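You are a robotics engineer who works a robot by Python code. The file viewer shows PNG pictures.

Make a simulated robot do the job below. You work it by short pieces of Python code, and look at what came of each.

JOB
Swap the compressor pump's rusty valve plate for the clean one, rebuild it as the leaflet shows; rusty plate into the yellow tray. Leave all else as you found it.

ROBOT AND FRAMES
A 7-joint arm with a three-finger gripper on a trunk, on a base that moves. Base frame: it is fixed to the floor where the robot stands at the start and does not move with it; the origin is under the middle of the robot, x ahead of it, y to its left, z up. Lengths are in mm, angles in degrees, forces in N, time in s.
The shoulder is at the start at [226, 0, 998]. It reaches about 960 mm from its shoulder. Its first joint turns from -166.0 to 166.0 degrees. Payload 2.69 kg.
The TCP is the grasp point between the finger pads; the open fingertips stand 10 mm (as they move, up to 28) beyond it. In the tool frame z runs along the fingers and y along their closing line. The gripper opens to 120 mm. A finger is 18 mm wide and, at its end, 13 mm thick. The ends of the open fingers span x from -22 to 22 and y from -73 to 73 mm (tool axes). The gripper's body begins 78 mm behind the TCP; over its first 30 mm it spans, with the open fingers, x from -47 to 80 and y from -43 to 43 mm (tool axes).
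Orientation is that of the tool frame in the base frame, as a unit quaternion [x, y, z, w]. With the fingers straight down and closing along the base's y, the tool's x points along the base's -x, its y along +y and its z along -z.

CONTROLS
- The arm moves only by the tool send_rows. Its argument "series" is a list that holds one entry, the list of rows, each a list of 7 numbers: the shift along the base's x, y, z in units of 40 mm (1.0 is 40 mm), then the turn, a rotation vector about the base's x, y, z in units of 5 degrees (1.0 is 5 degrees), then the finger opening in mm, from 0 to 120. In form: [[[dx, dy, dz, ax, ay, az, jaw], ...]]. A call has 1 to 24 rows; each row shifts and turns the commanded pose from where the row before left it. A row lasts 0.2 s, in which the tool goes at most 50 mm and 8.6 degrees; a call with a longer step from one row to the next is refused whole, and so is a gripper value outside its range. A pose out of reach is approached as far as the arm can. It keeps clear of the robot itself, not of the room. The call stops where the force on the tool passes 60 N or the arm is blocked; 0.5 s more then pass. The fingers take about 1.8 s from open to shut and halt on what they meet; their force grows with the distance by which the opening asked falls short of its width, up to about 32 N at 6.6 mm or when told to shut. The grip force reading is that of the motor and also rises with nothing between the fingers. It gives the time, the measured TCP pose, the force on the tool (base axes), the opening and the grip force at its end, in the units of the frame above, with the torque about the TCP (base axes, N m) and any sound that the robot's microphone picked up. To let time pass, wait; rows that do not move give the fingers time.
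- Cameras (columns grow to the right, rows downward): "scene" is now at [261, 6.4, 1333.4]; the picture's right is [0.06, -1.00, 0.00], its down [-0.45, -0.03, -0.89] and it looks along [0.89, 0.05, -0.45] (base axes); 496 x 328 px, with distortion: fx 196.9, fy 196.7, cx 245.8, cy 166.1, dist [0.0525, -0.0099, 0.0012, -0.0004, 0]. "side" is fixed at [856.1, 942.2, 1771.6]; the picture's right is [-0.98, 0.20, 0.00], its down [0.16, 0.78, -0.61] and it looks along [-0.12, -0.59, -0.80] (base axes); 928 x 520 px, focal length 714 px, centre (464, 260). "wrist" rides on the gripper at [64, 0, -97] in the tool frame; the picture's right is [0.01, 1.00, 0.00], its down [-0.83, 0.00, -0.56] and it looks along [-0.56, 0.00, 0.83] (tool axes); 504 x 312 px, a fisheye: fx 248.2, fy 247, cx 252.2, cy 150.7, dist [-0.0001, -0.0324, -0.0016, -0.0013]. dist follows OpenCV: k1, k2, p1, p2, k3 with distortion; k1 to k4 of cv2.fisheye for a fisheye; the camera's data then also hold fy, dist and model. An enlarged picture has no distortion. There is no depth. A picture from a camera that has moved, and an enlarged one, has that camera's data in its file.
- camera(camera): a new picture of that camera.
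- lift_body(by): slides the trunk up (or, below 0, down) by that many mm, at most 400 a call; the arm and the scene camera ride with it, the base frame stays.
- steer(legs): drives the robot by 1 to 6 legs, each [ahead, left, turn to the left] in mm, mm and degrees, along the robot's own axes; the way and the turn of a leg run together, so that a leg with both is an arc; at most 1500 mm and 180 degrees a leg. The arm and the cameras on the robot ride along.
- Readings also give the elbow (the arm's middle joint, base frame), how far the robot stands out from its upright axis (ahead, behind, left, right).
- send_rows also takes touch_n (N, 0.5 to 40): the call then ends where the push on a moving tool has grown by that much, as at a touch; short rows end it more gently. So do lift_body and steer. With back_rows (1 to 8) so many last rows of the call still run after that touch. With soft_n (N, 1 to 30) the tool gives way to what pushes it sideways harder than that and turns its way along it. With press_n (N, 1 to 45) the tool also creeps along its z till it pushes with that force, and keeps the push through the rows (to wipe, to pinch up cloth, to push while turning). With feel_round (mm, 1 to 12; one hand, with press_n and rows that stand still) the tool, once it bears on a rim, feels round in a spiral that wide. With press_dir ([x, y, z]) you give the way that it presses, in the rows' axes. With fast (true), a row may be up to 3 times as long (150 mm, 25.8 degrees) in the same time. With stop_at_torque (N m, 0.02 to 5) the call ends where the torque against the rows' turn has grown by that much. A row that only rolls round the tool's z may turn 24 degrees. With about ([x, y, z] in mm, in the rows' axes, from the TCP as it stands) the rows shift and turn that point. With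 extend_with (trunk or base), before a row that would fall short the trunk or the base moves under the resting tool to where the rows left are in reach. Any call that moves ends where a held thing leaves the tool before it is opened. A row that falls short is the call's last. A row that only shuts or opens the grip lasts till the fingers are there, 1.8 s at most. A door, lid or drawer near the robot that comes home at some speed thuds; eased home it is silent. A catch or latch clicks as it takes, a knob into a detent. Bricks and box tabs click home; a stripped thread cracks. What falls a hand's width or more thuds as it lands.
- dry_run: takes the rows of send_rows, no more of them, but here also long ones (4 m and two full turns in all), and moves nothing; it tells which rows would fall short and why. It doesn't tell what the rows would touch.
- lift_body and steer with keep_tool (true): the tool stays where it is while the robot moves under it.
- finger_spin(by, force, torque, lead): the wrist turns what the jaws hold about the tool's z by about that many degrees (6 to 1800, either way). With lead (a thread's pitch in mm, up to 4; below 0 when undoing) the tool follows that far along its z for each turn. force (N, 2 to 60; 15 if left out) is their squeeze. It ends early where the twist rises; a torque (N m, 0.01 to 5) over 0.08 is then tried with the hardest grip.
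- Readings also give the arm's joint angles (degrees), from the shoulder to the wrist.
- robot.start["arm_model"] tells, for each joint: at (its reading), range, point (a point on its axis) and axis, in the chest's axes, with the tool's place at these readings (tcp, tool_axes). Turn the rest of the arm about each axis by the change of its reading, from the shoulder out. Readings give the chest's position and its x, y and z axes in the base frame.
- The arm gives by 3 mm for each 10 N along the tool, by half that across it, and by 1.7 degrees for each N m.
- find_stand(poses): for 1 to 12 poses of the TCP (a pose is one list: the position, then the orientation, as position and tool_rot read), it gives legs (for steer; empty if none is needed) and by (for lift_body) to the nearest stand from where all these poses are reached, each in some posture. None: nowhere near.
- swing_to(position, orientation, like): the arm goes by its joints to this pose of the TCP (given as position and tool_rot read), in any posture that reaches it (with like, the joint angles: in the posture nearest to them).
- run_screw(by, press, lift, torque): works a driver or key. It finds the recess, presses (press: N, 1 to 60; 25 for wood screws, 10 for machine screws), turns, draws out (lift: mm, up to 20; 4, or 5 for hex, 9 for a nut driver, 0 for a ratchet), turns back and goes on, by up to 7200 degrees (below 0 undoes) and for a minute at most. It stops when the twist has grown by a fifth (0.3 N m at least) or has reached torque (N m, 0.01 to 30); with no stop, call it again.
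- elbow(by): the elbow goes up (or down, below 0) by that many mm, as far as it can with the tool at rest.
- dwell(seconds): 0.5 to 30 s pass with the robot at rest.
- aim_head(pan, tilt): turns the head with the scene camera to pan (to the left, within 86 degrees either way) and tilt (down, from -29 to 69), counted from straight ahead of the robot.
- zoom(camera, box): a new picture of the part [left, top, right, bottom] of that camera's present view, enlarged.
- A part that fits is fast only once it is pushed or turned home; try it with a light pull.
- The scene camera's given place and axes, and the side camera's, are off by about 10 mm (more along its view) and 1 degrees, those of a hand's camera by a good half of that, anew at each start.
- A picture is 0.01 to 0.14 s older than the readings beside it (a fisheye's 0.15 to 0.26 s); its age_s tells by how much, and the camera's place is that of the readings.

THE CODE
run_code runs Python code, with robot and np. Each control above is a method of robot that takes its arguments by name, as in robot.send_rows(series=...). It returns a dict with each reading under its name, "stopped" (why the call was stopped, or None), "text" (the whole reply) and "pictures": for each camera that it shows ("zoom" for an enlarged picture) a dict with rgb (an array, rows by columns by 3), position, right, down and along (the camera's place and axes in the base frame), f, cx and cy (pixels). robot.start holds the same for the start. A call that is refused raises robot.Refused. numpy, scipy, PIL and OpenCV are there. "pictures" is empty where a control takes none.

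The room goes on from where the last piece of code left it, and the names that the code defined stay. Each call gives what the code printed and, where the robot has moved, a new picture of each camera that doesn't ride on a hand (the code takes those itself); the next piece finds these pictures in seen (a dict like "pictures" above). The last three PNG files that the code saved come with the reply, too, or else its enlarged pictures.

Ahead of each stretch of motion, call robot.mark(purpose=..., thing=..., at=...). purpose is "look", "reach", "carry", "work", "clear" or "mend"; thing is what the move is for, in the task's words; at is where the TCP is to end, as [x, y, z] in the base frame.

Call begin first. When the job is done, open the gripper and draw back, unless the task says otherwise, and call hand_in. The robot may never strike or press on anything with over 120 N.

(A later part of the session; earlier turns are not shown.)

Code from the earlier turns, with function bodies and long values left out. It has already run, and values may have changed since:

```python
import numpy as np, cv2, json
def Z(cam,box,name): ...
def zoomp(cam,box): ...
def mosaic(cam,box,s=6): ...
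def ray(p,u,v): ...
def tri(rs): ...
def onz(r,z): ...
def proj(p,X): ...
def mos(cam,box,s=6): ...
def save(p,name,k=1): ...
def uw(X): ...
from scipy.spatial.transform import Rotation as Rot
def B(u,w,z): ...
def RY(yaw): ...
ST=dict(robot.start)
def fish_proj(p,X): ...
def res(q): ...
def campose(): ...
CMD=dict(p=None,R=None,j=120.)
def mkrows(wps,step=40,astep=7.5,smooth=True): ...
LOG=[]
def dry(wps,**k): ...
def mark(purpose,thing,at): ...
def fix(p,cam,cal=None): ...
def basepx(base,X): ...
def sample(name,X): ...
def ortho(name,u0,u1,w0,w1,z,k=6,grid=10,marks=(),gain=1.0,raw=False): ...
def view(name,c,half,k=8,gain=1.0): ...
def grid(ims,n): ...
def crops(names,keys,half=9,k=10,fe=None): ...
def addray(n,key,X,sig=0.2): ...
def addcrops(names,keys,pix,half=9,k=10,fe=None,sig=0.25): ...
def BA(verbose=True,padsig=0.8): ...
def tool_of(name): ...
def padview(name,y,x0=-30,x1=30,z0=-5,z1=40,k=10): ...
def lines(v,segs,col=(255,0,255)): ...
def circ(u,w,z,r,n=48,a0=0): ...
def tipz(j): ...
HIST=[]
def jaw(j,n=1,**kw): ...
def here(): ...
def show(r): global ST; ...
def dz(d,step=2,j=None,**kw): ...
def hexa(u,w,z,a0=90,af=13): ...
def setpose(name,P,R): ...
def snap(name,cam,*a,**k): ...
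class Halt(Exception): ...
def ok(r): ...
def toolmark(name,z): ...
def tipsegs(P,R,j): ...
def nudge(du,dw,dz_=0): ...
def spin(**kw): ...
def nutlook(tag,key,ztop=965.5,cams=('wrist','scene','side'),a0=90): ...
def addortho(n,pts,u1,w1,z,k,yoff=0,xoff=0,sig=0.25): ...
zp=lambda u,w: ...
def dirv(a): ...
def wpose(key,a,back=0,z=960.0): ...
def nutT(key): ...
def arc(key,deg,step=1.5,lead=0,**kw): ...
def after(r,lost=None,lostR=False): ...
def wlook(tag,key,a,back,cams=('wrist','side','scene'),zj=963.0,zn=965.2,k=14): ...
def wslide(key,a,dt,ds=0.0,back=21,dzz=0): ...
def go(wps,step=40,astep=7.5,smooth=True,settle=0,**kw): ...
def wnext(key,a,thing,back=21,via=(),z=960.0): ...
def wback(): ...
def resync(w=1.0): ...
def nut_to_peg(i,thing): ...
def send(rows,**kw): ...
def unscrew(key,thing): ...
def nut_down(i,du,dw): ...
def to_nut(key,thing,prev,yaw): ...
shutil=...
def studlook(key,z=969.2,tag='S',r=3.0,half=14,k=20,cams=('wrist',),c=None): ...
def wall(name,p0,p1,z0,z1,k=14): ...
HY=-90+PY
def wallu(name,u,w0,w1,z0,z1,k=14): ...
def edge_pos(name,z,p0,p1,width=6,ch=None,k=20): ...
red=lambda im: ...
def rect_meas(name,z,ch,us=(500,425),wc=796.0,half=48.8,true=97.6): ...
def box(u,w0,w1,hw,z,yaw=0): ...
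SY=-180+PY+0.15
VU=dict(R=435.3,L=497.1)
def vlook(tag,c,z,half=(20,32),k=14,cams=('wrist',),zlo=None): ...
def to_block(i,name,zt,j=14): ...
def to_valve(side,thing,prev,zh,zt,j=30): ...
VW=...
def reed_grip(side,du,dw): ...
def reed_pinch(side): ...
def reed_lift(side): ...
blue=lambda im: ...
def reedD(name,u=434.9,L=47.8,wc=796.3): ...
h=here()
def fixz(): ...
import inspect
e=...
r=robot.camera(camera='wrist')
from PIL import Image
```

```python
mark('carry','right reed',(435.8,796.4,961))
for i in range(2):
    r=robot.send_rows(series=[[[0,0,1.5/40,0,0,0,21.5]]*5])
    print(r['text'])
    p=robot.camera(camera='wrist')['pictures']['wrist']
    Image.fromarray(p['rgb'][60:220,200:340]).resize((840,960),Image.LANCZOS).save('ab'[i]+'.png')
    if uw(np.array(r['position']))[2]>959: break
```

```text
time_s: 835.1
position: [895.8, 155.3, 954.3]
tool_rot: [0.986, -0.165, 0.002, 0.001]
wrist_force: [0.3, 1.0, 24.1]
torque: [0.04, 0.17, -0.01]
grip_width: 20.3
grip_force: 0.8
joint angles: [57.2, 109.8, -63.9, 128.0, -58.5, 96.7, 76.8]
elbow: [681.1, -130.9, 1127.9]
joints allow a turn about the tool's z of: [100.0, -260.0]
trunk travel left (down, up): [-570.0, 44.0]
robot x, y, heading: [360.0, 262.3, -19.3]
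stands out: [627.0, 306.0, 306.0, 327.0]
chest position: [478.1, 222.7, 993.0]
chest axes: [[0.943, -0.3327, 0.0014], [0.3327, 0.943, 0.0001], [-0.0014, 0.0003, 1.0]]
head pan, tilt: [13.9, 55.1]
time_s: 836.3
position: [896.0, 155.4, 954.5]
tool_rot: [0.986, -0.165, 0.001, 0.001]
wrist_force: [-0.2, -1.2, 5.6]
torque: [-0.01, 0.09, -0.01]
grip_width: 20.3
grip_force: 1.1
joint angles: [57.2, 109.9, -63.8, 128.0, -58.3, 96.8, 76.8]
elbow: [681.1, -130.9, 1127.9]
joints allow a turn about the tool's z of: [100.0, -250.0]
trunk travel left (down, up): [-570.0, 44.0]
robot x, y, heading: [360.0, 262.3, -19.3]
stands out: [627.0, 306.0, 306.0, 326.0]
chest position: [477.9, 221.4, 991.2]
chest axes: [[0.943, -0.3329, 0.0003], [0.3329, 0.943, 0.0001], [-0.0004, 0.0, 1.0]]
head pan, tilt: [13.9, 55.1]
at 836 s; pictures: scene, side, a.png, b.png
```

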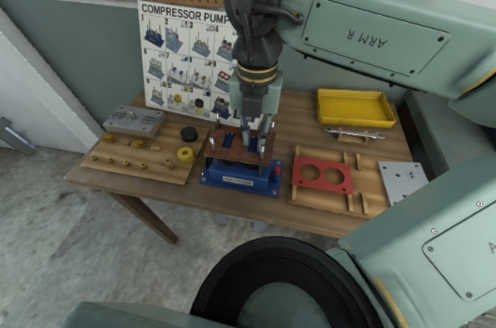

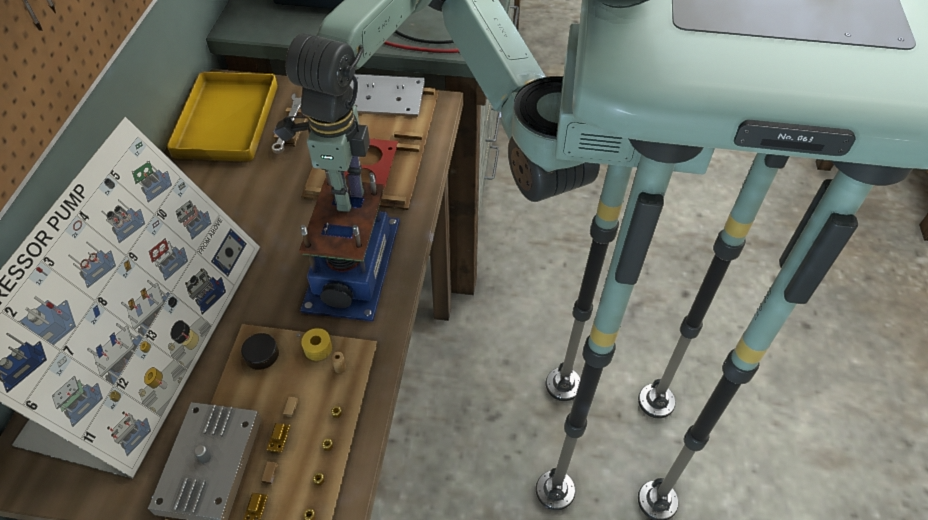

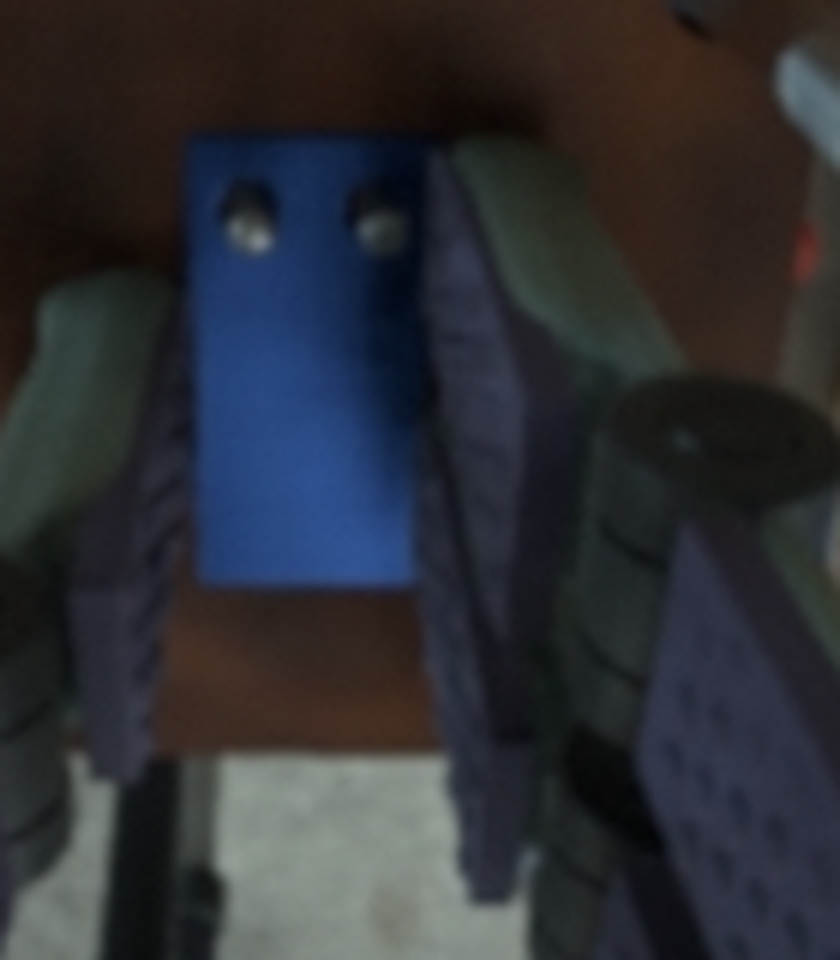

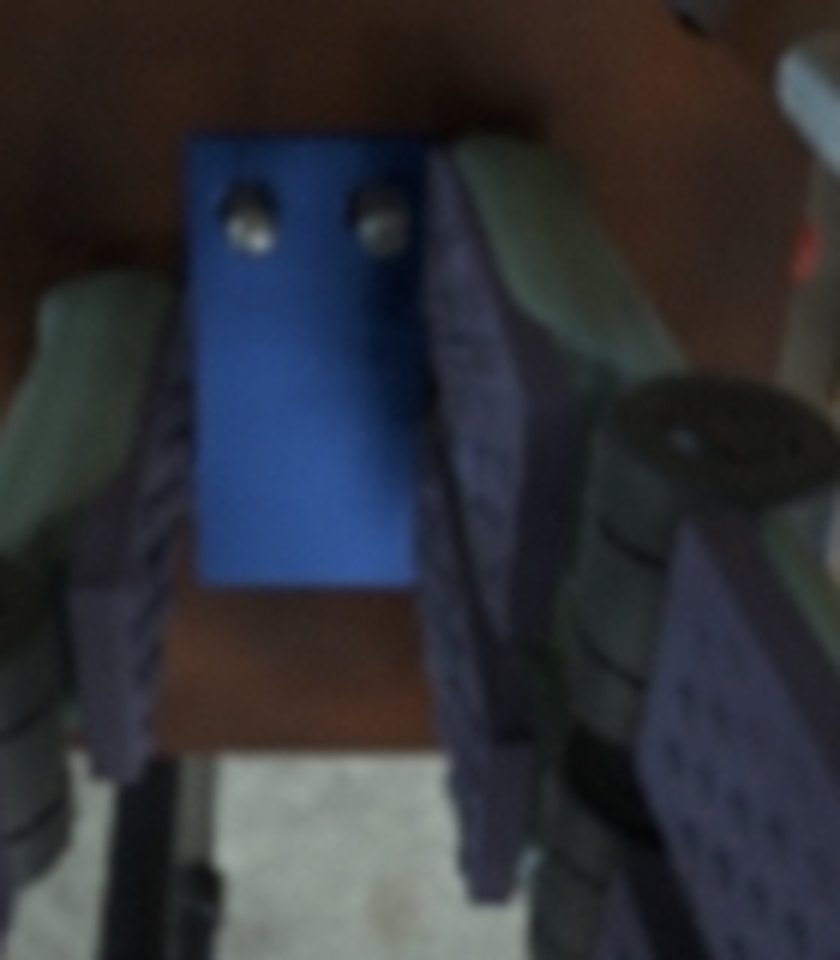

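```python
r=robot.send_rows(series=[[[0,0,0.8/40,0,0,0,21.5]]*7+[[0,0,0,0,0,0,21.5]]*2])
print(r['text'])
p=robot.camera(camera='wrist')['pictures']['wrist']
Image.fromarray(p['rgb'][60:220,200:340]).resize((840,960),Image.LANCZOS).save('a.png')
print(uw(np.array(r['position'])))
```

```text
time_s: 838.2
position: [896.4, 155.1, 959.0]
tool_rot: [0.986, -0.164, 0.002, 0.001]
wrist_force: [1.0, 0.4, 0.6]
mean force: [-0.14, 0.04, 0.3]
torque: [-0.02, 0.02, 0.0]
grip_width: 21.2
grip_force: 0.0
joint angles: [57.2, 110.1, -63.4, 127.7, -58.0, 97.0, 76.6]
elbow: [681.0, -129.3, 1131.7]
joints allow a turn about the tool's z of: [100.0, -250.0]
trunk travel left (down, up): [-570.0, 44.0]
robot x, y, heading: [360.0, 262.3, -19.3]
stands out: [627.0, 306.0, 306.0, 326.0]
chest position: [478.1, 221.3, 991.3]
chest axes: [[0.943, -0.3329, 0.0], [0.3329, 0.943, 0.0], [0.0, 0.0, 1.0]]
head pan, tilt: [13.9, 55.1]
[435.7 798.6 959. ]
at 838 s; pictures: scene, side, a.png
```

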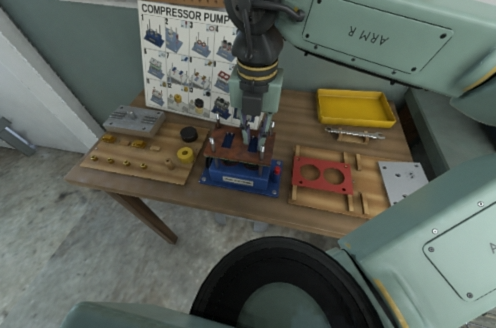

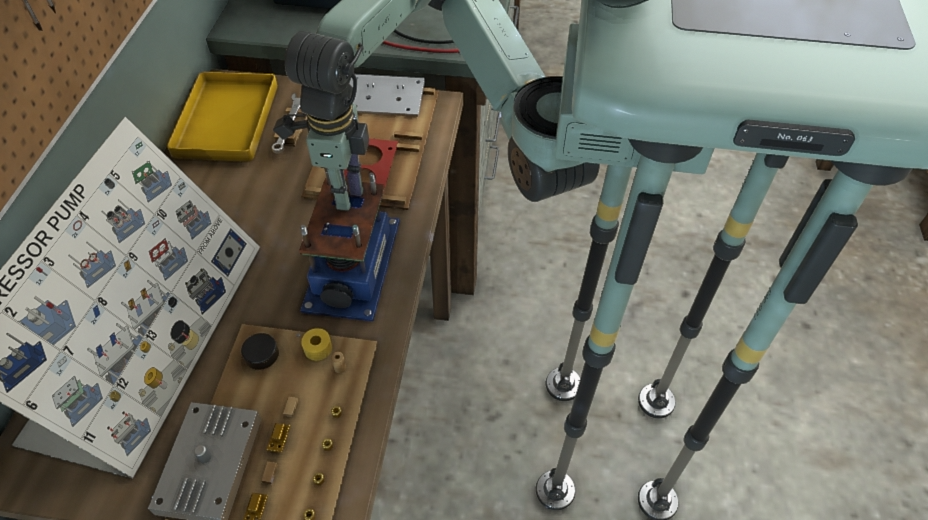

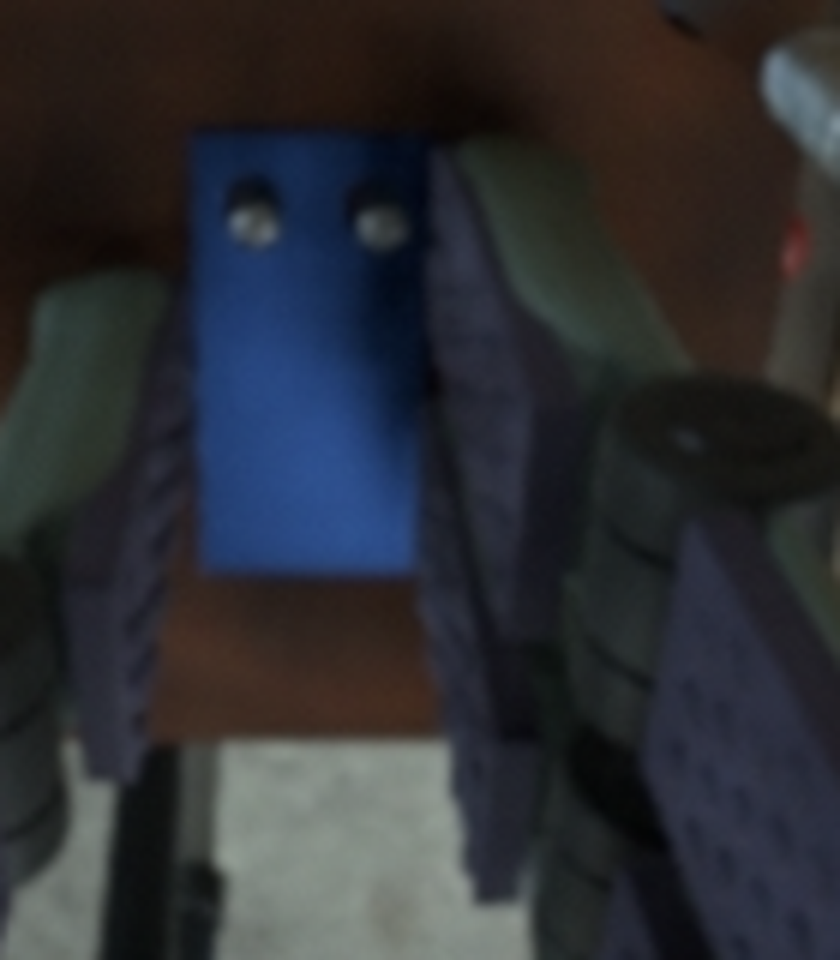

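```python
fixz()
print(len(LOG), type(LOG[-1]))
e=LOG[-1]
print(e if not isinstance(e,dict) else {k:(v if k not in('pictures','text') else '..') for k,v in e.items()})
print(len(HIST), HIST[-1] if len(HIST) else None)
```

```text
Traceback (most recent call last):
  File "code92", line 2, in <module>
    print(len(LOG), type(LOG[-1]))
                         ~~~^^^^
IndexError: list index out of range
at 838 s; pictures: none, as the robot has not moved
```

```python
import dis
for h in HIST[-48:]:
    r=h[-1]
    print(r['time_s'], np.round(uw(np.array(r['position'])),1), 'cmdz',round(h[0][2],1),'F',r['wrist_force'][2], 'w',r['grip_width'],'gf',r['grip_force'], (r['stopped'] or '')[:50])
```

```text
733.0 [741.4 753.4 839.2] cmdz 839.8 F 0.7 w 24.2 gf 0.0 
737.3 [467.  796.4 975. ] cmdz 975.3 F -0.5 w 111.6 gf 0.0 
738.8 [466.6 796.5 950.5] cmdz 951.0 F -0.4 w 105.8 gf 0.2 
739.8 [466.6 796.6 950.6] cmdz 951.0 F 0.1 w 98.5 gf 31.6 
749.5 [841.9 905.6 836.6] cmdz 838.5 F -6.6 w 98.0 gf 31.6 stopped in row 8: the force on the tool changed by
751.0 [842.4 906.2 836. ] cmdz 835.4 F -0.2 w 109.7 gf 0.1 
755.3 [466.4 796.1 956.3] cmdz 957.4 F -0.5 w 108.2 gf 0.0 
757.3 [466.7 794.8 944. ] cmdz 944.8 F 0.8 w 103.9 gf 0.0 
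758.5 [466.2 796.6 944.6] cmdz 944.9 F 1.1 w 98.1 gf 30.8 
759.6 [465. 795. 950.] cmdz 950.6 F -0.3 w 98.1 gf 31.5 
762.4 [466.2 797.2 998. ] cmdz 998.6 F -0.9 w 98.1 gf 30.7 
765.8 [249.5 823.4 840.4] cmdz 840.6 F -0.7 w 98.1 gf 31.1 
767.4 [251.2 824.  833.7] cmdz 834.2 F 0.9 w 98.1 gf 31.7 stopped in row 5: the force on the tool changed by
767.9 [251.3 824.  833.8] cmdz 834.2 F 0.2 w 108.6 gf 0.1 
772.4 [435.3 799.6 963.8] cmdz 965.2 F 0.1 w 32.2 gf 0.1 
773.7 [434.7 800.3 955.4] cmdz 955.7 F 0.6 w 29.3 gf 0.1 
774.9 [434.5 800.4 955.4] cmdz 955.7 F 0.2 w 22.3 gf 31.1 
776.4 [435.1 799.2 971.9] cmdz 971.8 F -0.6 w 22.3 gf 31.0 
780.9 [893.1 825.1 849.6] cmdz 849.5 F -1.3 w 22.3 gf 31.7 
782.6 [893.4 823.9 839.4] cmdz 841.0 F 0.0 w 22.3 gf 31.0 stopped in row 6: the force on the tool changed by
783.1 [893.4 823.9 839.4] cmdz 841.0 F -0.9 w 30.4 gf 0.0 
787.4 [496.7 800.4 964.3] cmdz 964.8 F 0.5 w 30.4 gf 0.1 
788.7 [498.1 798.8 956.2] cmdz 956.0 F -0.3 w 29.4 gf 0.2 
789.8 [498.1 798.7 956.1] cmdz 956.0 F 0.3 w 21.8 gf 30.7 
791.4 [498.1 799.3 972.2] cmdz 972.1 F -1.1 w 21.8 gf 31.0 
795.6 [791.3 824.1 847. ] cmdz 848.0 F -0.8 w 21.8 gf 31.1 
797.2 [791.4 824.9 843.2] cmdz 842.8 F 0.5 w 21.8 gf 31.1 stopped in row 6: the force on the tool changed by
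797.8 [791.4 825.2 843.3] cmdz 842.8 F 0.5 w 30.4 gf 0.1 
802.1 [437.1 796.3 962.3] cmdz 962.1 F 0.9 w 30.4 gf 0.1 
802.9 [435.  796.2 957. ] cmdz 956.8 F 0.3 w 27.1 gf 0.1 
804.1 [435.1 796.4 954.6] cmdz 955.0 F 0.8 w 27.1 gf 0.1 stopped in row 4: the force on the tool changed by
804.6 [434.5 794.8 955.6] cmdz 955.1 F -1.2 w 27.1 gf 0.0 
805.6 [434.6 794.8 955.6] cmdz 955.1 F 0.5 w 14.3 gf 0.1 
807.3 [435.2 798.2 970.1] cmdz 970.8 F -0.4 w 14.3 gf 0.0 
809.1 [435.8 796.8 955.7] cmdz 956.2 F 1.2 w 26.9 gf 0.0 
810.7 [435.3 796.6 954.8] cmdz 953.8 F 5.9 w 26.9 gf 0.1 
813.1 [435.4 796.4 955.3] cmdz 953.8 F 0.0 w 25.3 gf 0.0 
814.1 [435.9 796.9 956.5] cmdz 955.7 F 0.2 w 20.1 gf 0.0 
814.7 [436.2 795.  954.5] cmdz 955.5 F 1.0 w 26.1 gf 0.0 
817.2 [436.4 795.2 954.9] cmdz 953.7 F 5.7 w 19.6 gf 0.1 
818.1 [435.2 795.5 955.7] cmdz 955.1 F 0.3 w 26.1 gf 0.0 
819.8 [435.5 795.7 955. ] cmdz 953.2 F 8.3 w 26.1 gf 0.1 
821.8 [435.4 795.5 954.7] cmdz 949.3 F 19.6 w 21.3 gf 3.9 
823.7 [434.6 796.5 957.8] cmdz 958.0 F -0.3 w 20.8 gf 0.1 stopped in row 8: the held thing left the tool; th
824.4 [435.9 796.1 955.7] cmdz 955.8 F 0.8 w 26.0 gf 0.1 
827.4 [435.  797.  955.2] cmdz 945.0 F 4.2 w 16.8 gf 0.0 stopped in row 11: the held thing left the tool; t
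832.0 [437.  796.1 953.6] cmdz 948.7 F 20.6 w 20.3 gf 1.7 
833.9 [435.7 797.9 954.2] cmdz 942.7 F 46.3 w 20.3 gf 0.9
at 838 s; pictures: none, as the robot has not moved
```

```python
mark('mend','right reed',(435.7,797.5,955))
rows=[[0,0,-1.5/40,0,0,0,21.5]]*5+[[0,0,0,0,0,0,21.5]]
r=robot.send_rows(series=[rows]); print(r['position'],r['wrist_force'],r['grip_width'],r['grip_force'],r['stopped'])
r=robot.send_rows(series=[[[0,0,0,0,0,0,7.0]]+[[0,0,0,0,0,0,7.0]]*2]); print(r['position'],r['wrist_force'],r['grip_width'],r['grip_force'],r['stopped'])
CMD['j']=7.0
p=robot.camera(camera='wrist')['pictures']['wrist']
Image.fromarray(p['rgb'][60:220,200:340]).resize((840,960),Image.LANCZOS).save('a.png')
```

```text
[896.5, 156.5, 955.6] [0.3, -0.9, 14.0] 21.2 0.1 None
[893.3, 150.2, 954.5] [-4.4, -12.6, 10.7] 5.7 10.0 None
at 841 s; pictures: scene, side, a.png
```

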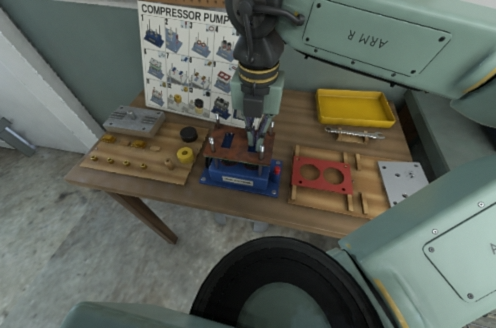

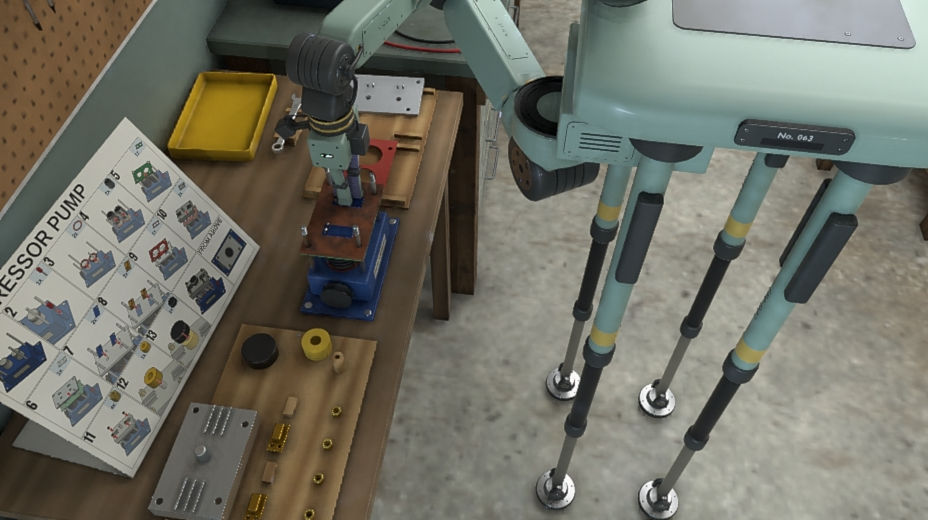

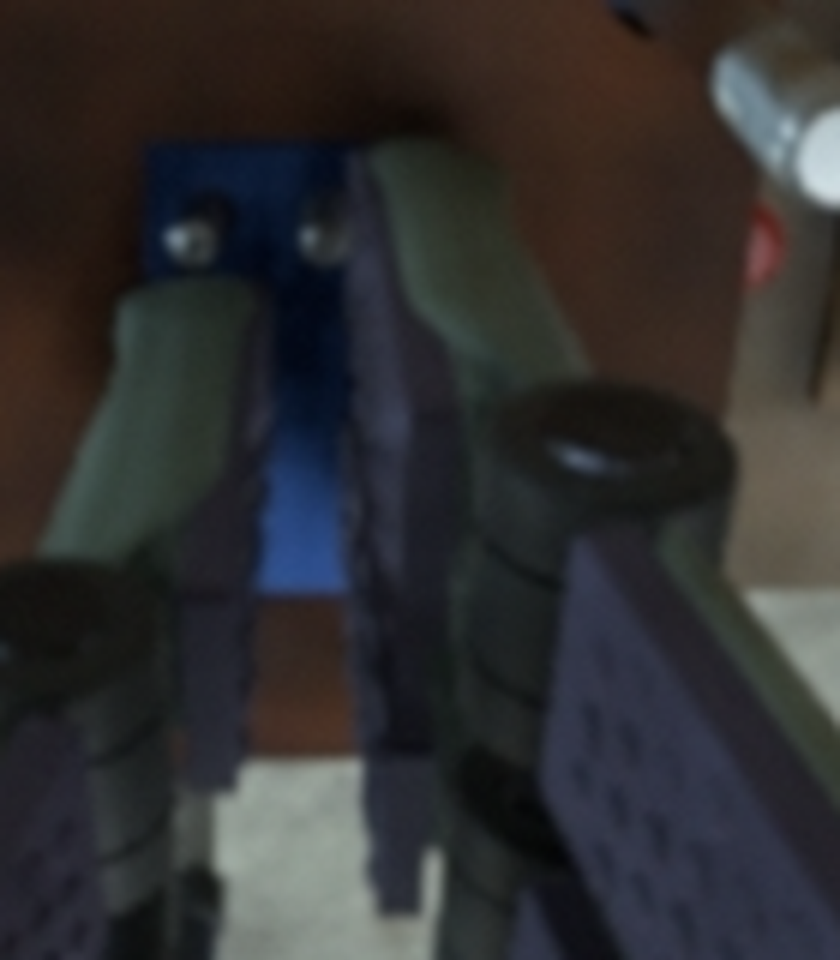

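```python
r=robot.send_rows(series=[[[0,0,0,0,0,0,26.0]]+[[0,0,2.5/40,0,0,0,26.0]]*3]); print(r['position'],r['wrist_force'],r['grip_width'],r['grip_force'],r['stopped'])
CMD['j']=26.0; CMD['p']=np.array(r['position'],float); CMD['R']=Rot.from_quat(r['tool_rot'])
def RT(phi,psi=None): return RY(HY if psi is None else psi)*Rot.from_rotvec([np.radians(phi),0,0])
for s in (12,-12):
    M=RT(s).as_matrix(); print(s, uw(B(0,0,0)+M[:,1]*100).round(1), uw(B(0,0,0)+M[:,2]*100).round(1))
print(tipz(88),tipz(26),tipz(98))
print(uw(CMD['p']))
```

```text
[894.5, 155.2, 957.7] [0.0, 0.7, 0.1] 25.8 0.0 None
12 [ -0.6  97.8 -20.8] [  0.1 -20.8 -97.8]
-12 [-0.6 97.8 20.8] [ -0.1  20.8 -97.8]
21.468098939841084 27.91211513104685 18.67551613415857
[435.2 796.8 957.7]
at 844 s; pictures: scene, side
```

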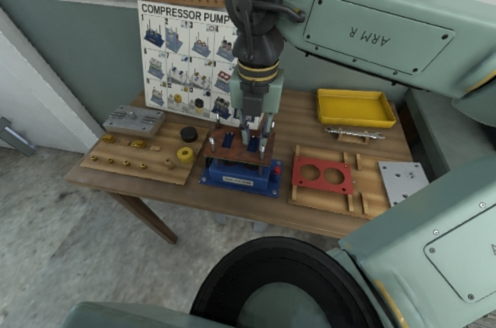

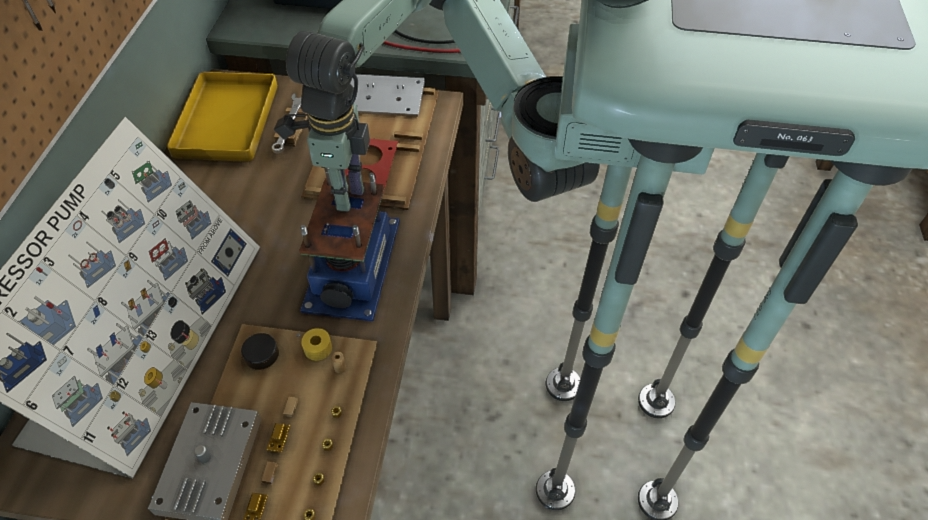

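```python
def lipT(lip,phi,j=88):
    R=RT(phi); L=np.array([0,j/2,tipz(j)+0.9])
    return tuple(uw(B(*lip)-R.apply(L))),R
T,R=lipT((435.3,824,931),-12); print(T)
mark('reach','right reed',T)
wps=[((435.3,795,995),-175,26),((435.3,783,1003),RT(-6,-115),60),((435.3,T[1],985),R,88),((T[0],T[1],T[2]+8),R,88),(T,R,88,4)]
r=go(wps,step=25,astep=8,settle=2); 
p=robot.camera(camera='wrist')['pictures']['wrist']
Image.fromarray(p['rgb']).resize((1512,936),Image.LANCZOS).save('a.png')
```

```text
(np.float64(435.6079605248708), np.float64(776.3119106613549), np.float64(943.7311879150005))
t848.2 read [435.6, 777.8, 942.8] F [0.0, -0.2, -0.9] T [0.01, -0.0, -0.01] g 87.5 0.1 J [59, 106, -58, 140, -67, 96, -4]
    mean force: [-0.22, -0.09, -0.04]
    est [434.87, 778.04, 943.04] rot [-9.54, 9.34, -89.95] resid [-0.8, 1.8, -0.7] [-0.07, -0.37, 0.18]
at 848 s; pictures: scene, side, a.png
```

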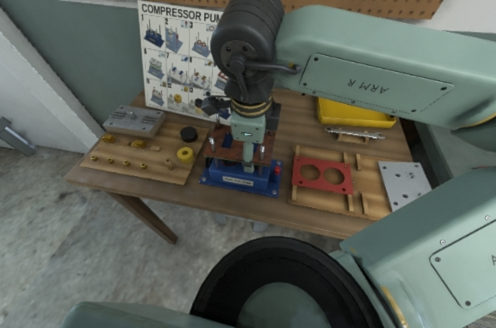

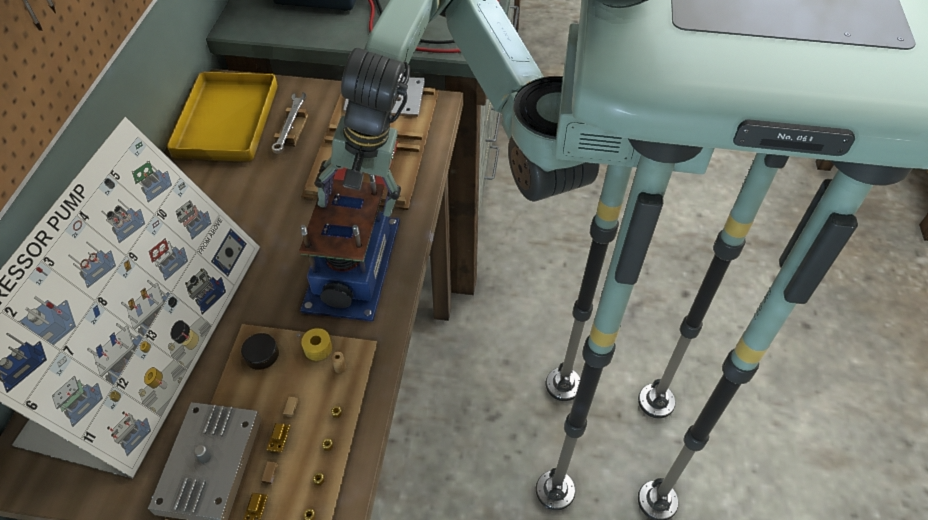

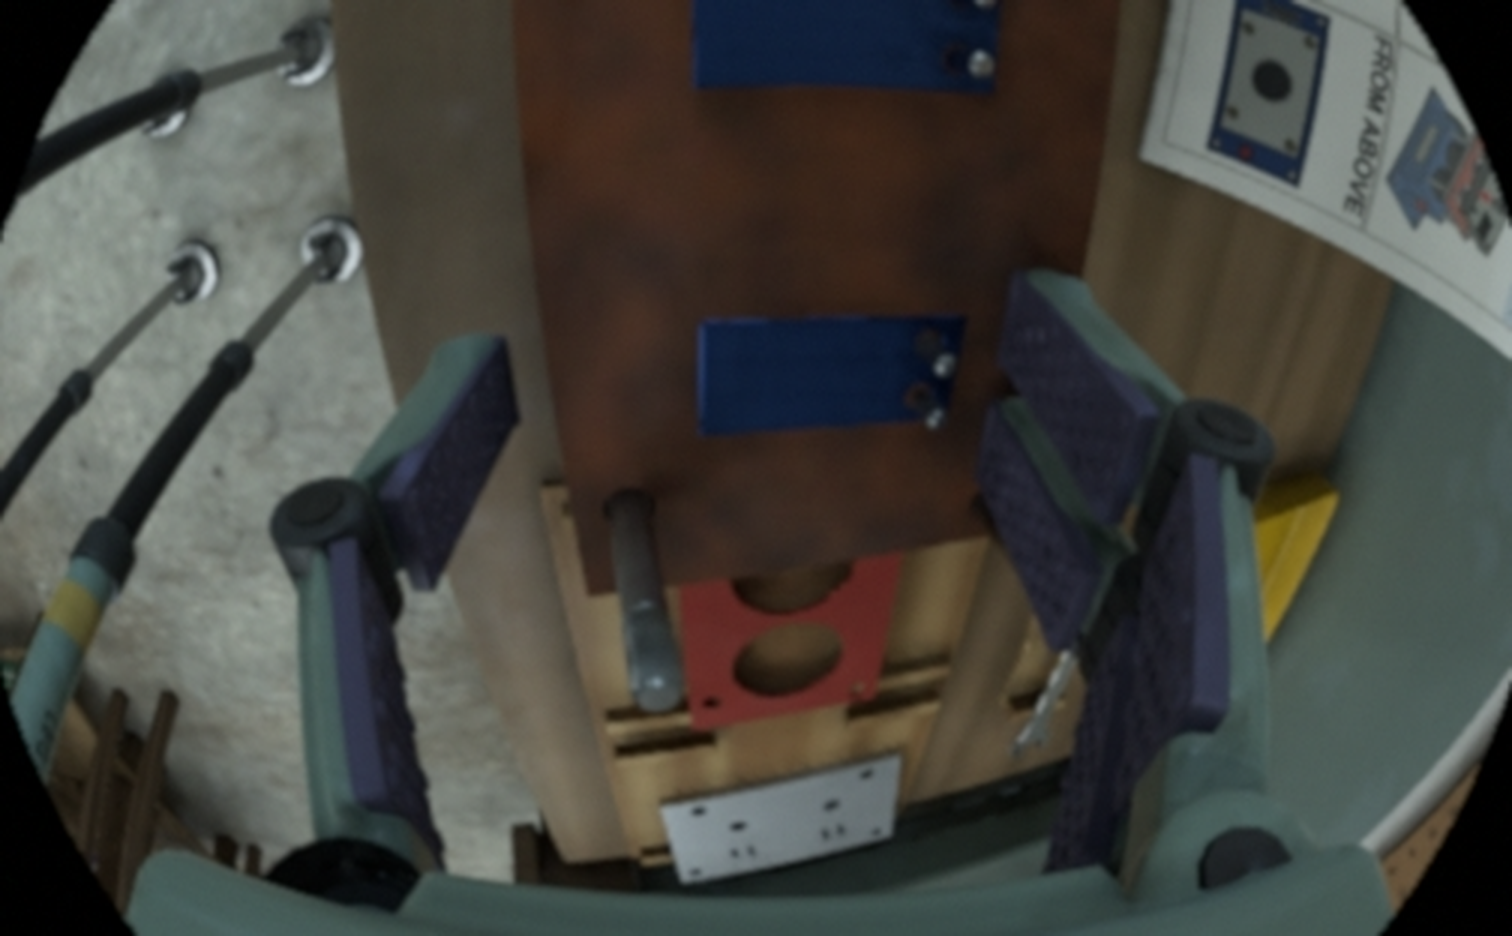

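```python
def rel(du,dw,dzz,n,j=None,**kw):
    d=B(du,dw,dzz)-B(0,0,0)
    jj=CMD['j'] if j is None else j
    rows=[[d[0]/40/n,d[1]/40/n,d[2]/40/n,0,0,0,jj]]*n
    return rows
def rowsend(rows,**kw):
    r=robot.send_rows(series=[rows],**kw)
    CMD['p']=np.array(r['position'],float); CMD['j']=rows[-1][6]
    F=np.array(r['wrist_force']); Fu=uw(B(0,0,0)+F)
    print('t',r['time_s'],uw(CMD['p']).round(1),'F(u,w,z)',Fu.round(1),'T',r['torque'],'g',r['grip_width'],r['grip_force'],r['stopped'])
    return r
def wcrop(name,box=(200,70,400,180),k=7):
    p=robot.camera(camera='wrist')['pictures']['wrist']
    im=p['rgb'][box[1]:box[3],box[0]:box[2]].astype(float)
    im=255*(np.clip(im/170,0,1))**0.8
    Image.fromarray(im.astype(np.uint8)).resize(((box[2]-box[0])*k,(box[3]-box[1])*k),Image.BICUBIC).save(name)
    return p
r=rowsend(rel(0,-1.5,-3,2)+rel(0,0,-7,7),touch_n=3.5)
r=rowsend(rel(0,0,0,2))
p=wcrop('a.png')
z=robot.zoom(camera='side',box=[305,170,405,240])['pictures']['zoom']; Image.fromarray(z['rgb']).save('b.png')
```

```text
t 850.2 [436.  774.8 939. ] F(u,w,z) [0.5 0.9 0.4] T [0.01, -0.03, 0.04] g 87.5 0.4 stopped in row 7: the force on the tool changed by as much as was asked; the commanded pose now lies on the row's line, as far along as the tool got
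t 850.6 [436.  774.8 939. ] F(u,w,z) [ 0.4 -0.   0.2] T [0.02, -0.04, -0.01] g 87.5 0.2 None
at 851 s; pictures: scene, side, a.png, b.png
```

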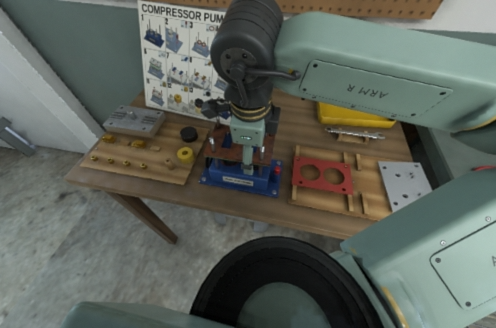

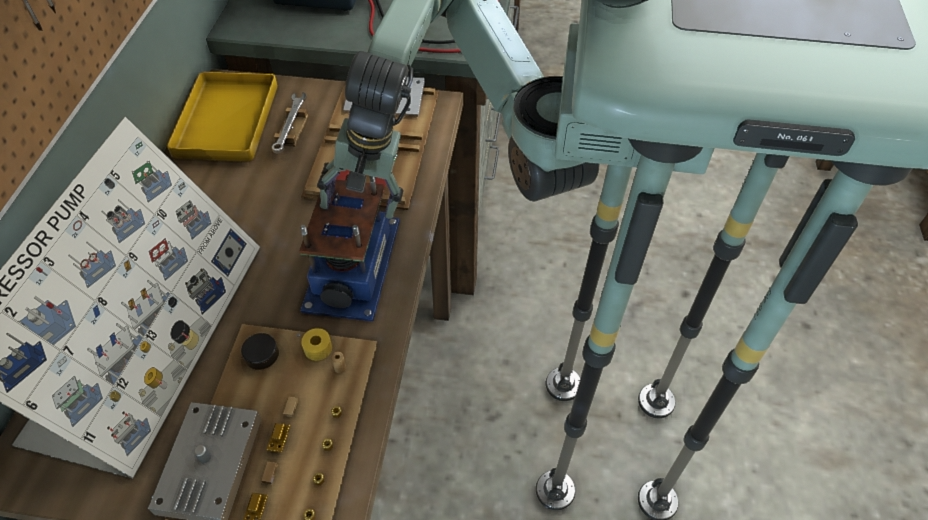

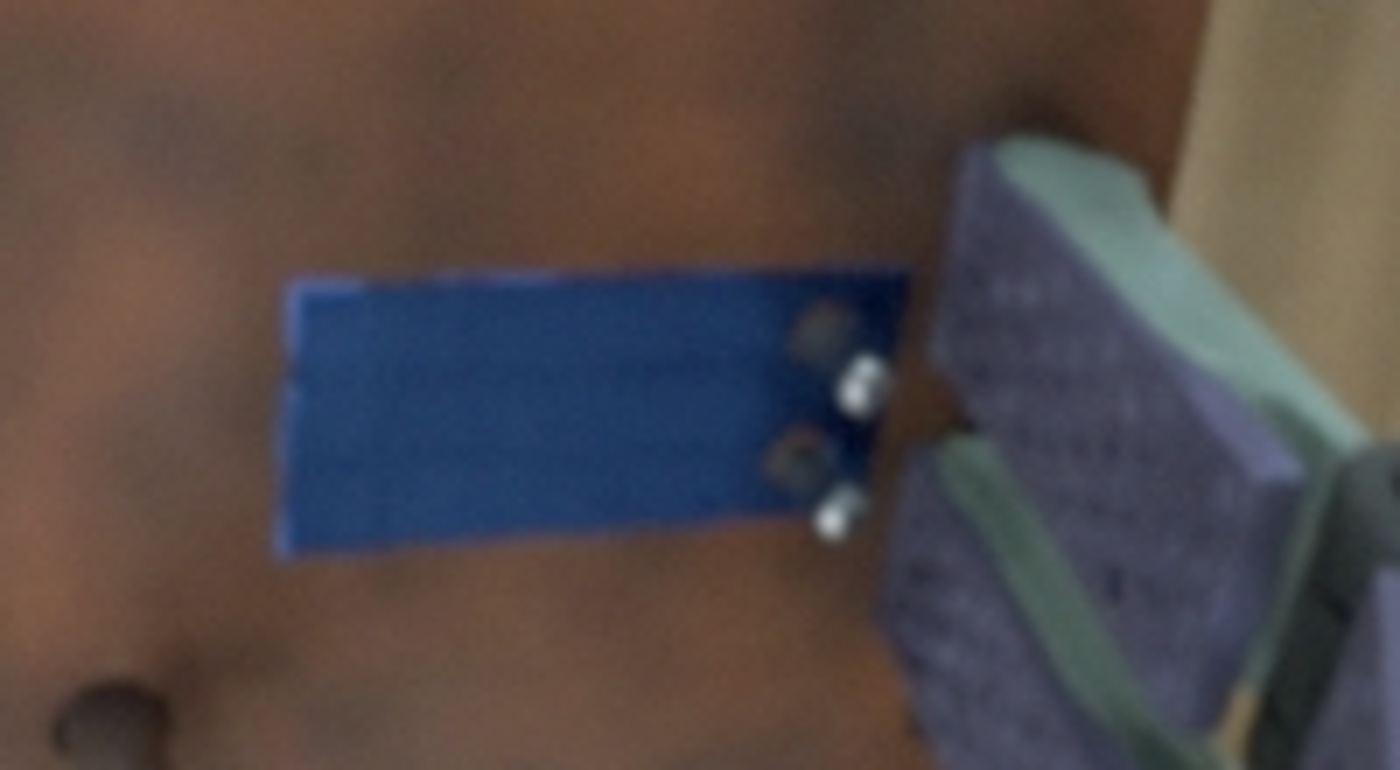

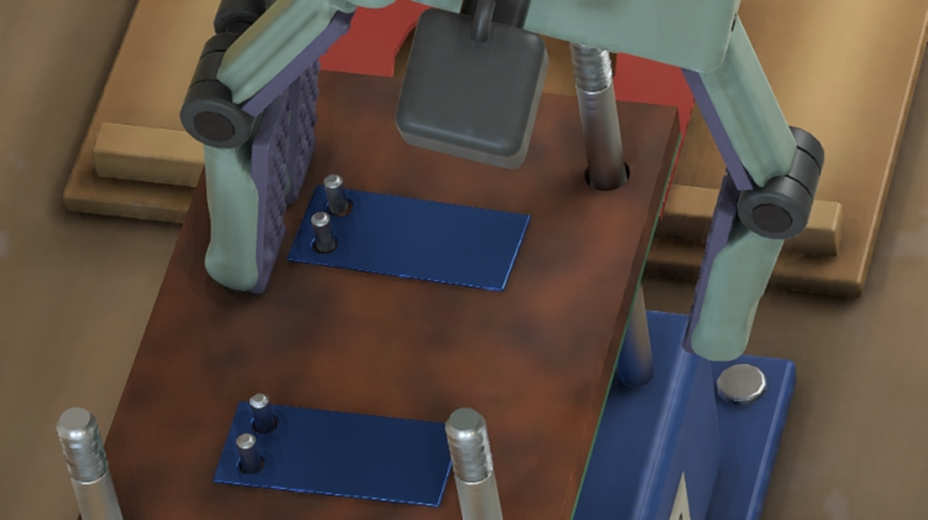

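```python
mark('work','right reed',(435.6,770,938.5))
r=rowsend(rel(0,-1.0,-1.3,2)+rel(0,-4.0,0,5)+rel(0,0,0,2))
print(r.get('mean force'))
p=wcrop('a.png')
z=robot.zoom(camera='side',box=[318,185,378,225])['pictures']['zoom']; Image.fromarray(z['rgb']).save('b.png')
```

```text
t 852.5 [435.5 769.5 938.7] F(u,w,z) [0.4 2.1 6.1] T [-0.07, -0.25, 0.02] g 88.2 3.2 None
[1.93, -0.12, 5.85]
at 853 s; pictures: scene, side, a.png, b.png
```

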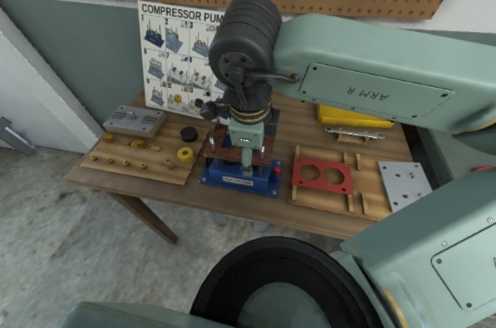

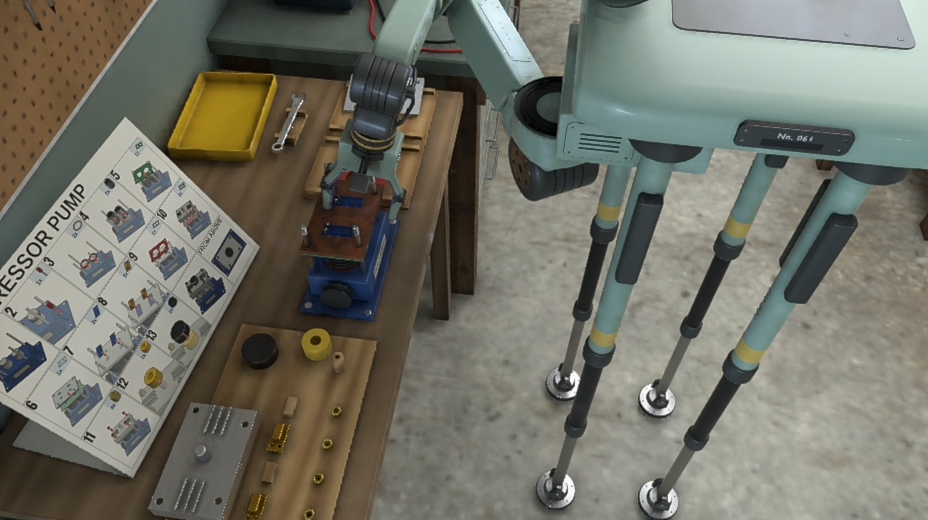

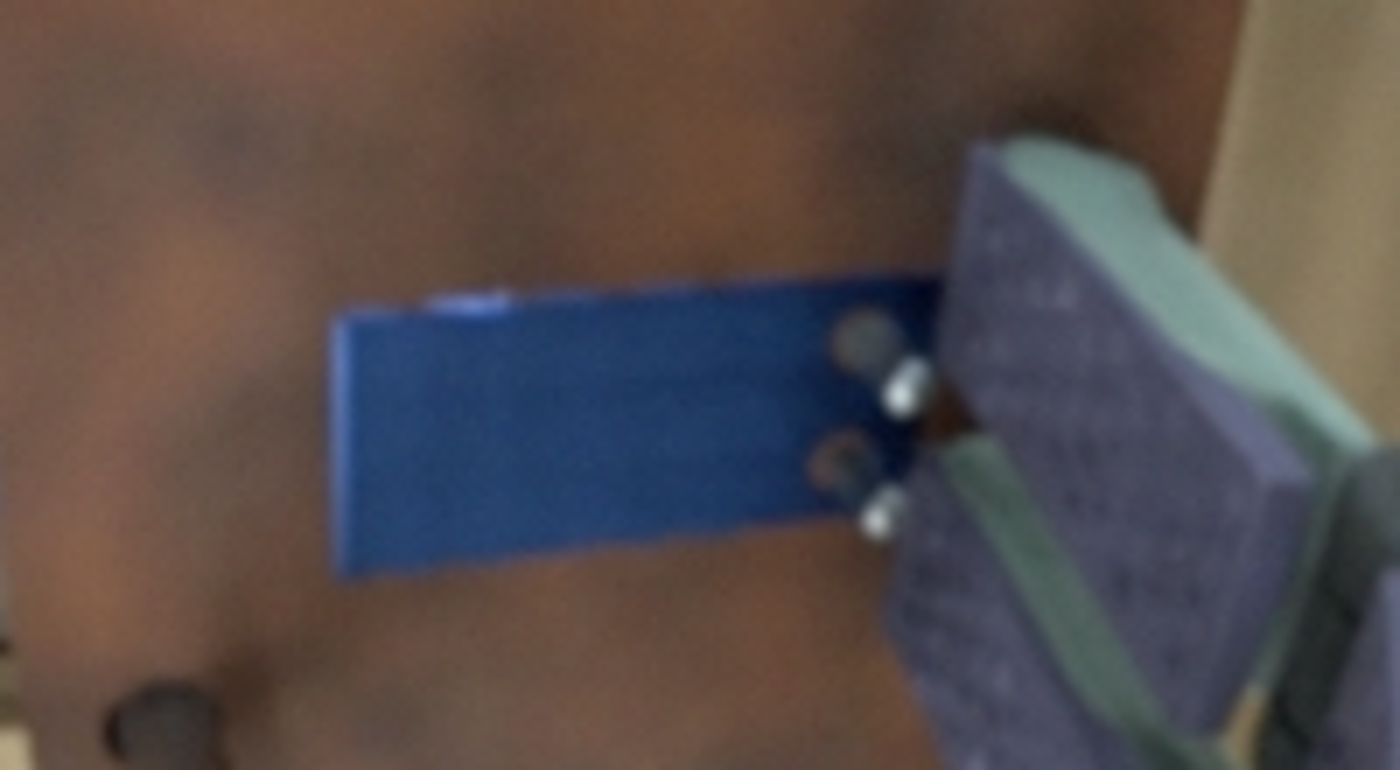

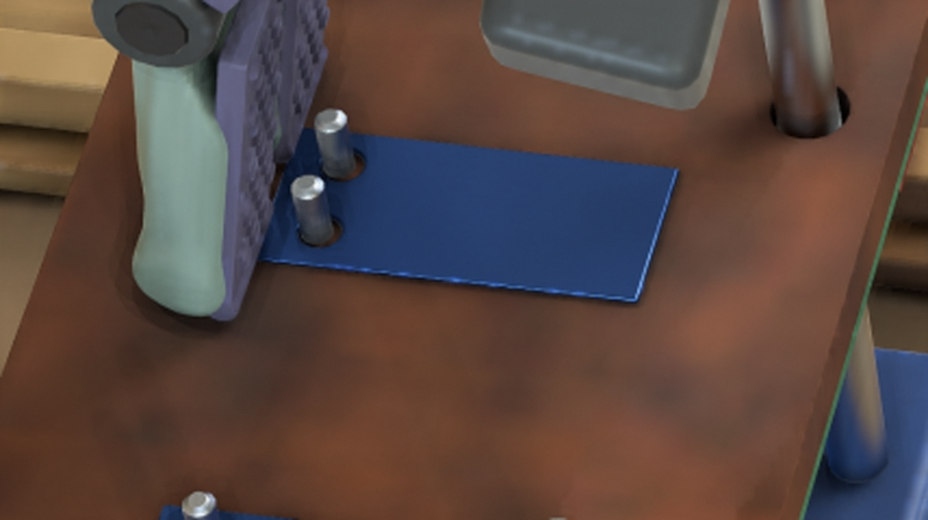

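```python
r=rowsend(rel(0,-1.5,0,3)+rel(0,0,0,2)); print(r.get('mean force'))
r=rowsend(rel(0,-0.3,6.0,8)+rel(0,0,0,2)); print(r.get('mean force'))
p=wcrop('a.png')
z=robot.zoom(camera='side',box=[318,183,378,223])['pictures']['zoom']; Image.fromarray(z['rgb']).save('b.png')
```

```text
t 853.6 [435.7 769.1 939.8] F(u,w,z) [0.7 1.5 5.9] T [-0.06, -0.21, 0.02] g 88.2 2.5 None
[1.5, -0.07, 4.45]
t 855.7 [436.5 766.8 941.7] F(u,w,z) [-0.2 -0.2 -0.2] T [0.0, 0.01, -0.01] g 87.4 0.1 None
[0.46, -0.1, 0.12]
at 856 s; pictures: scene, side, a.png, b.png
```

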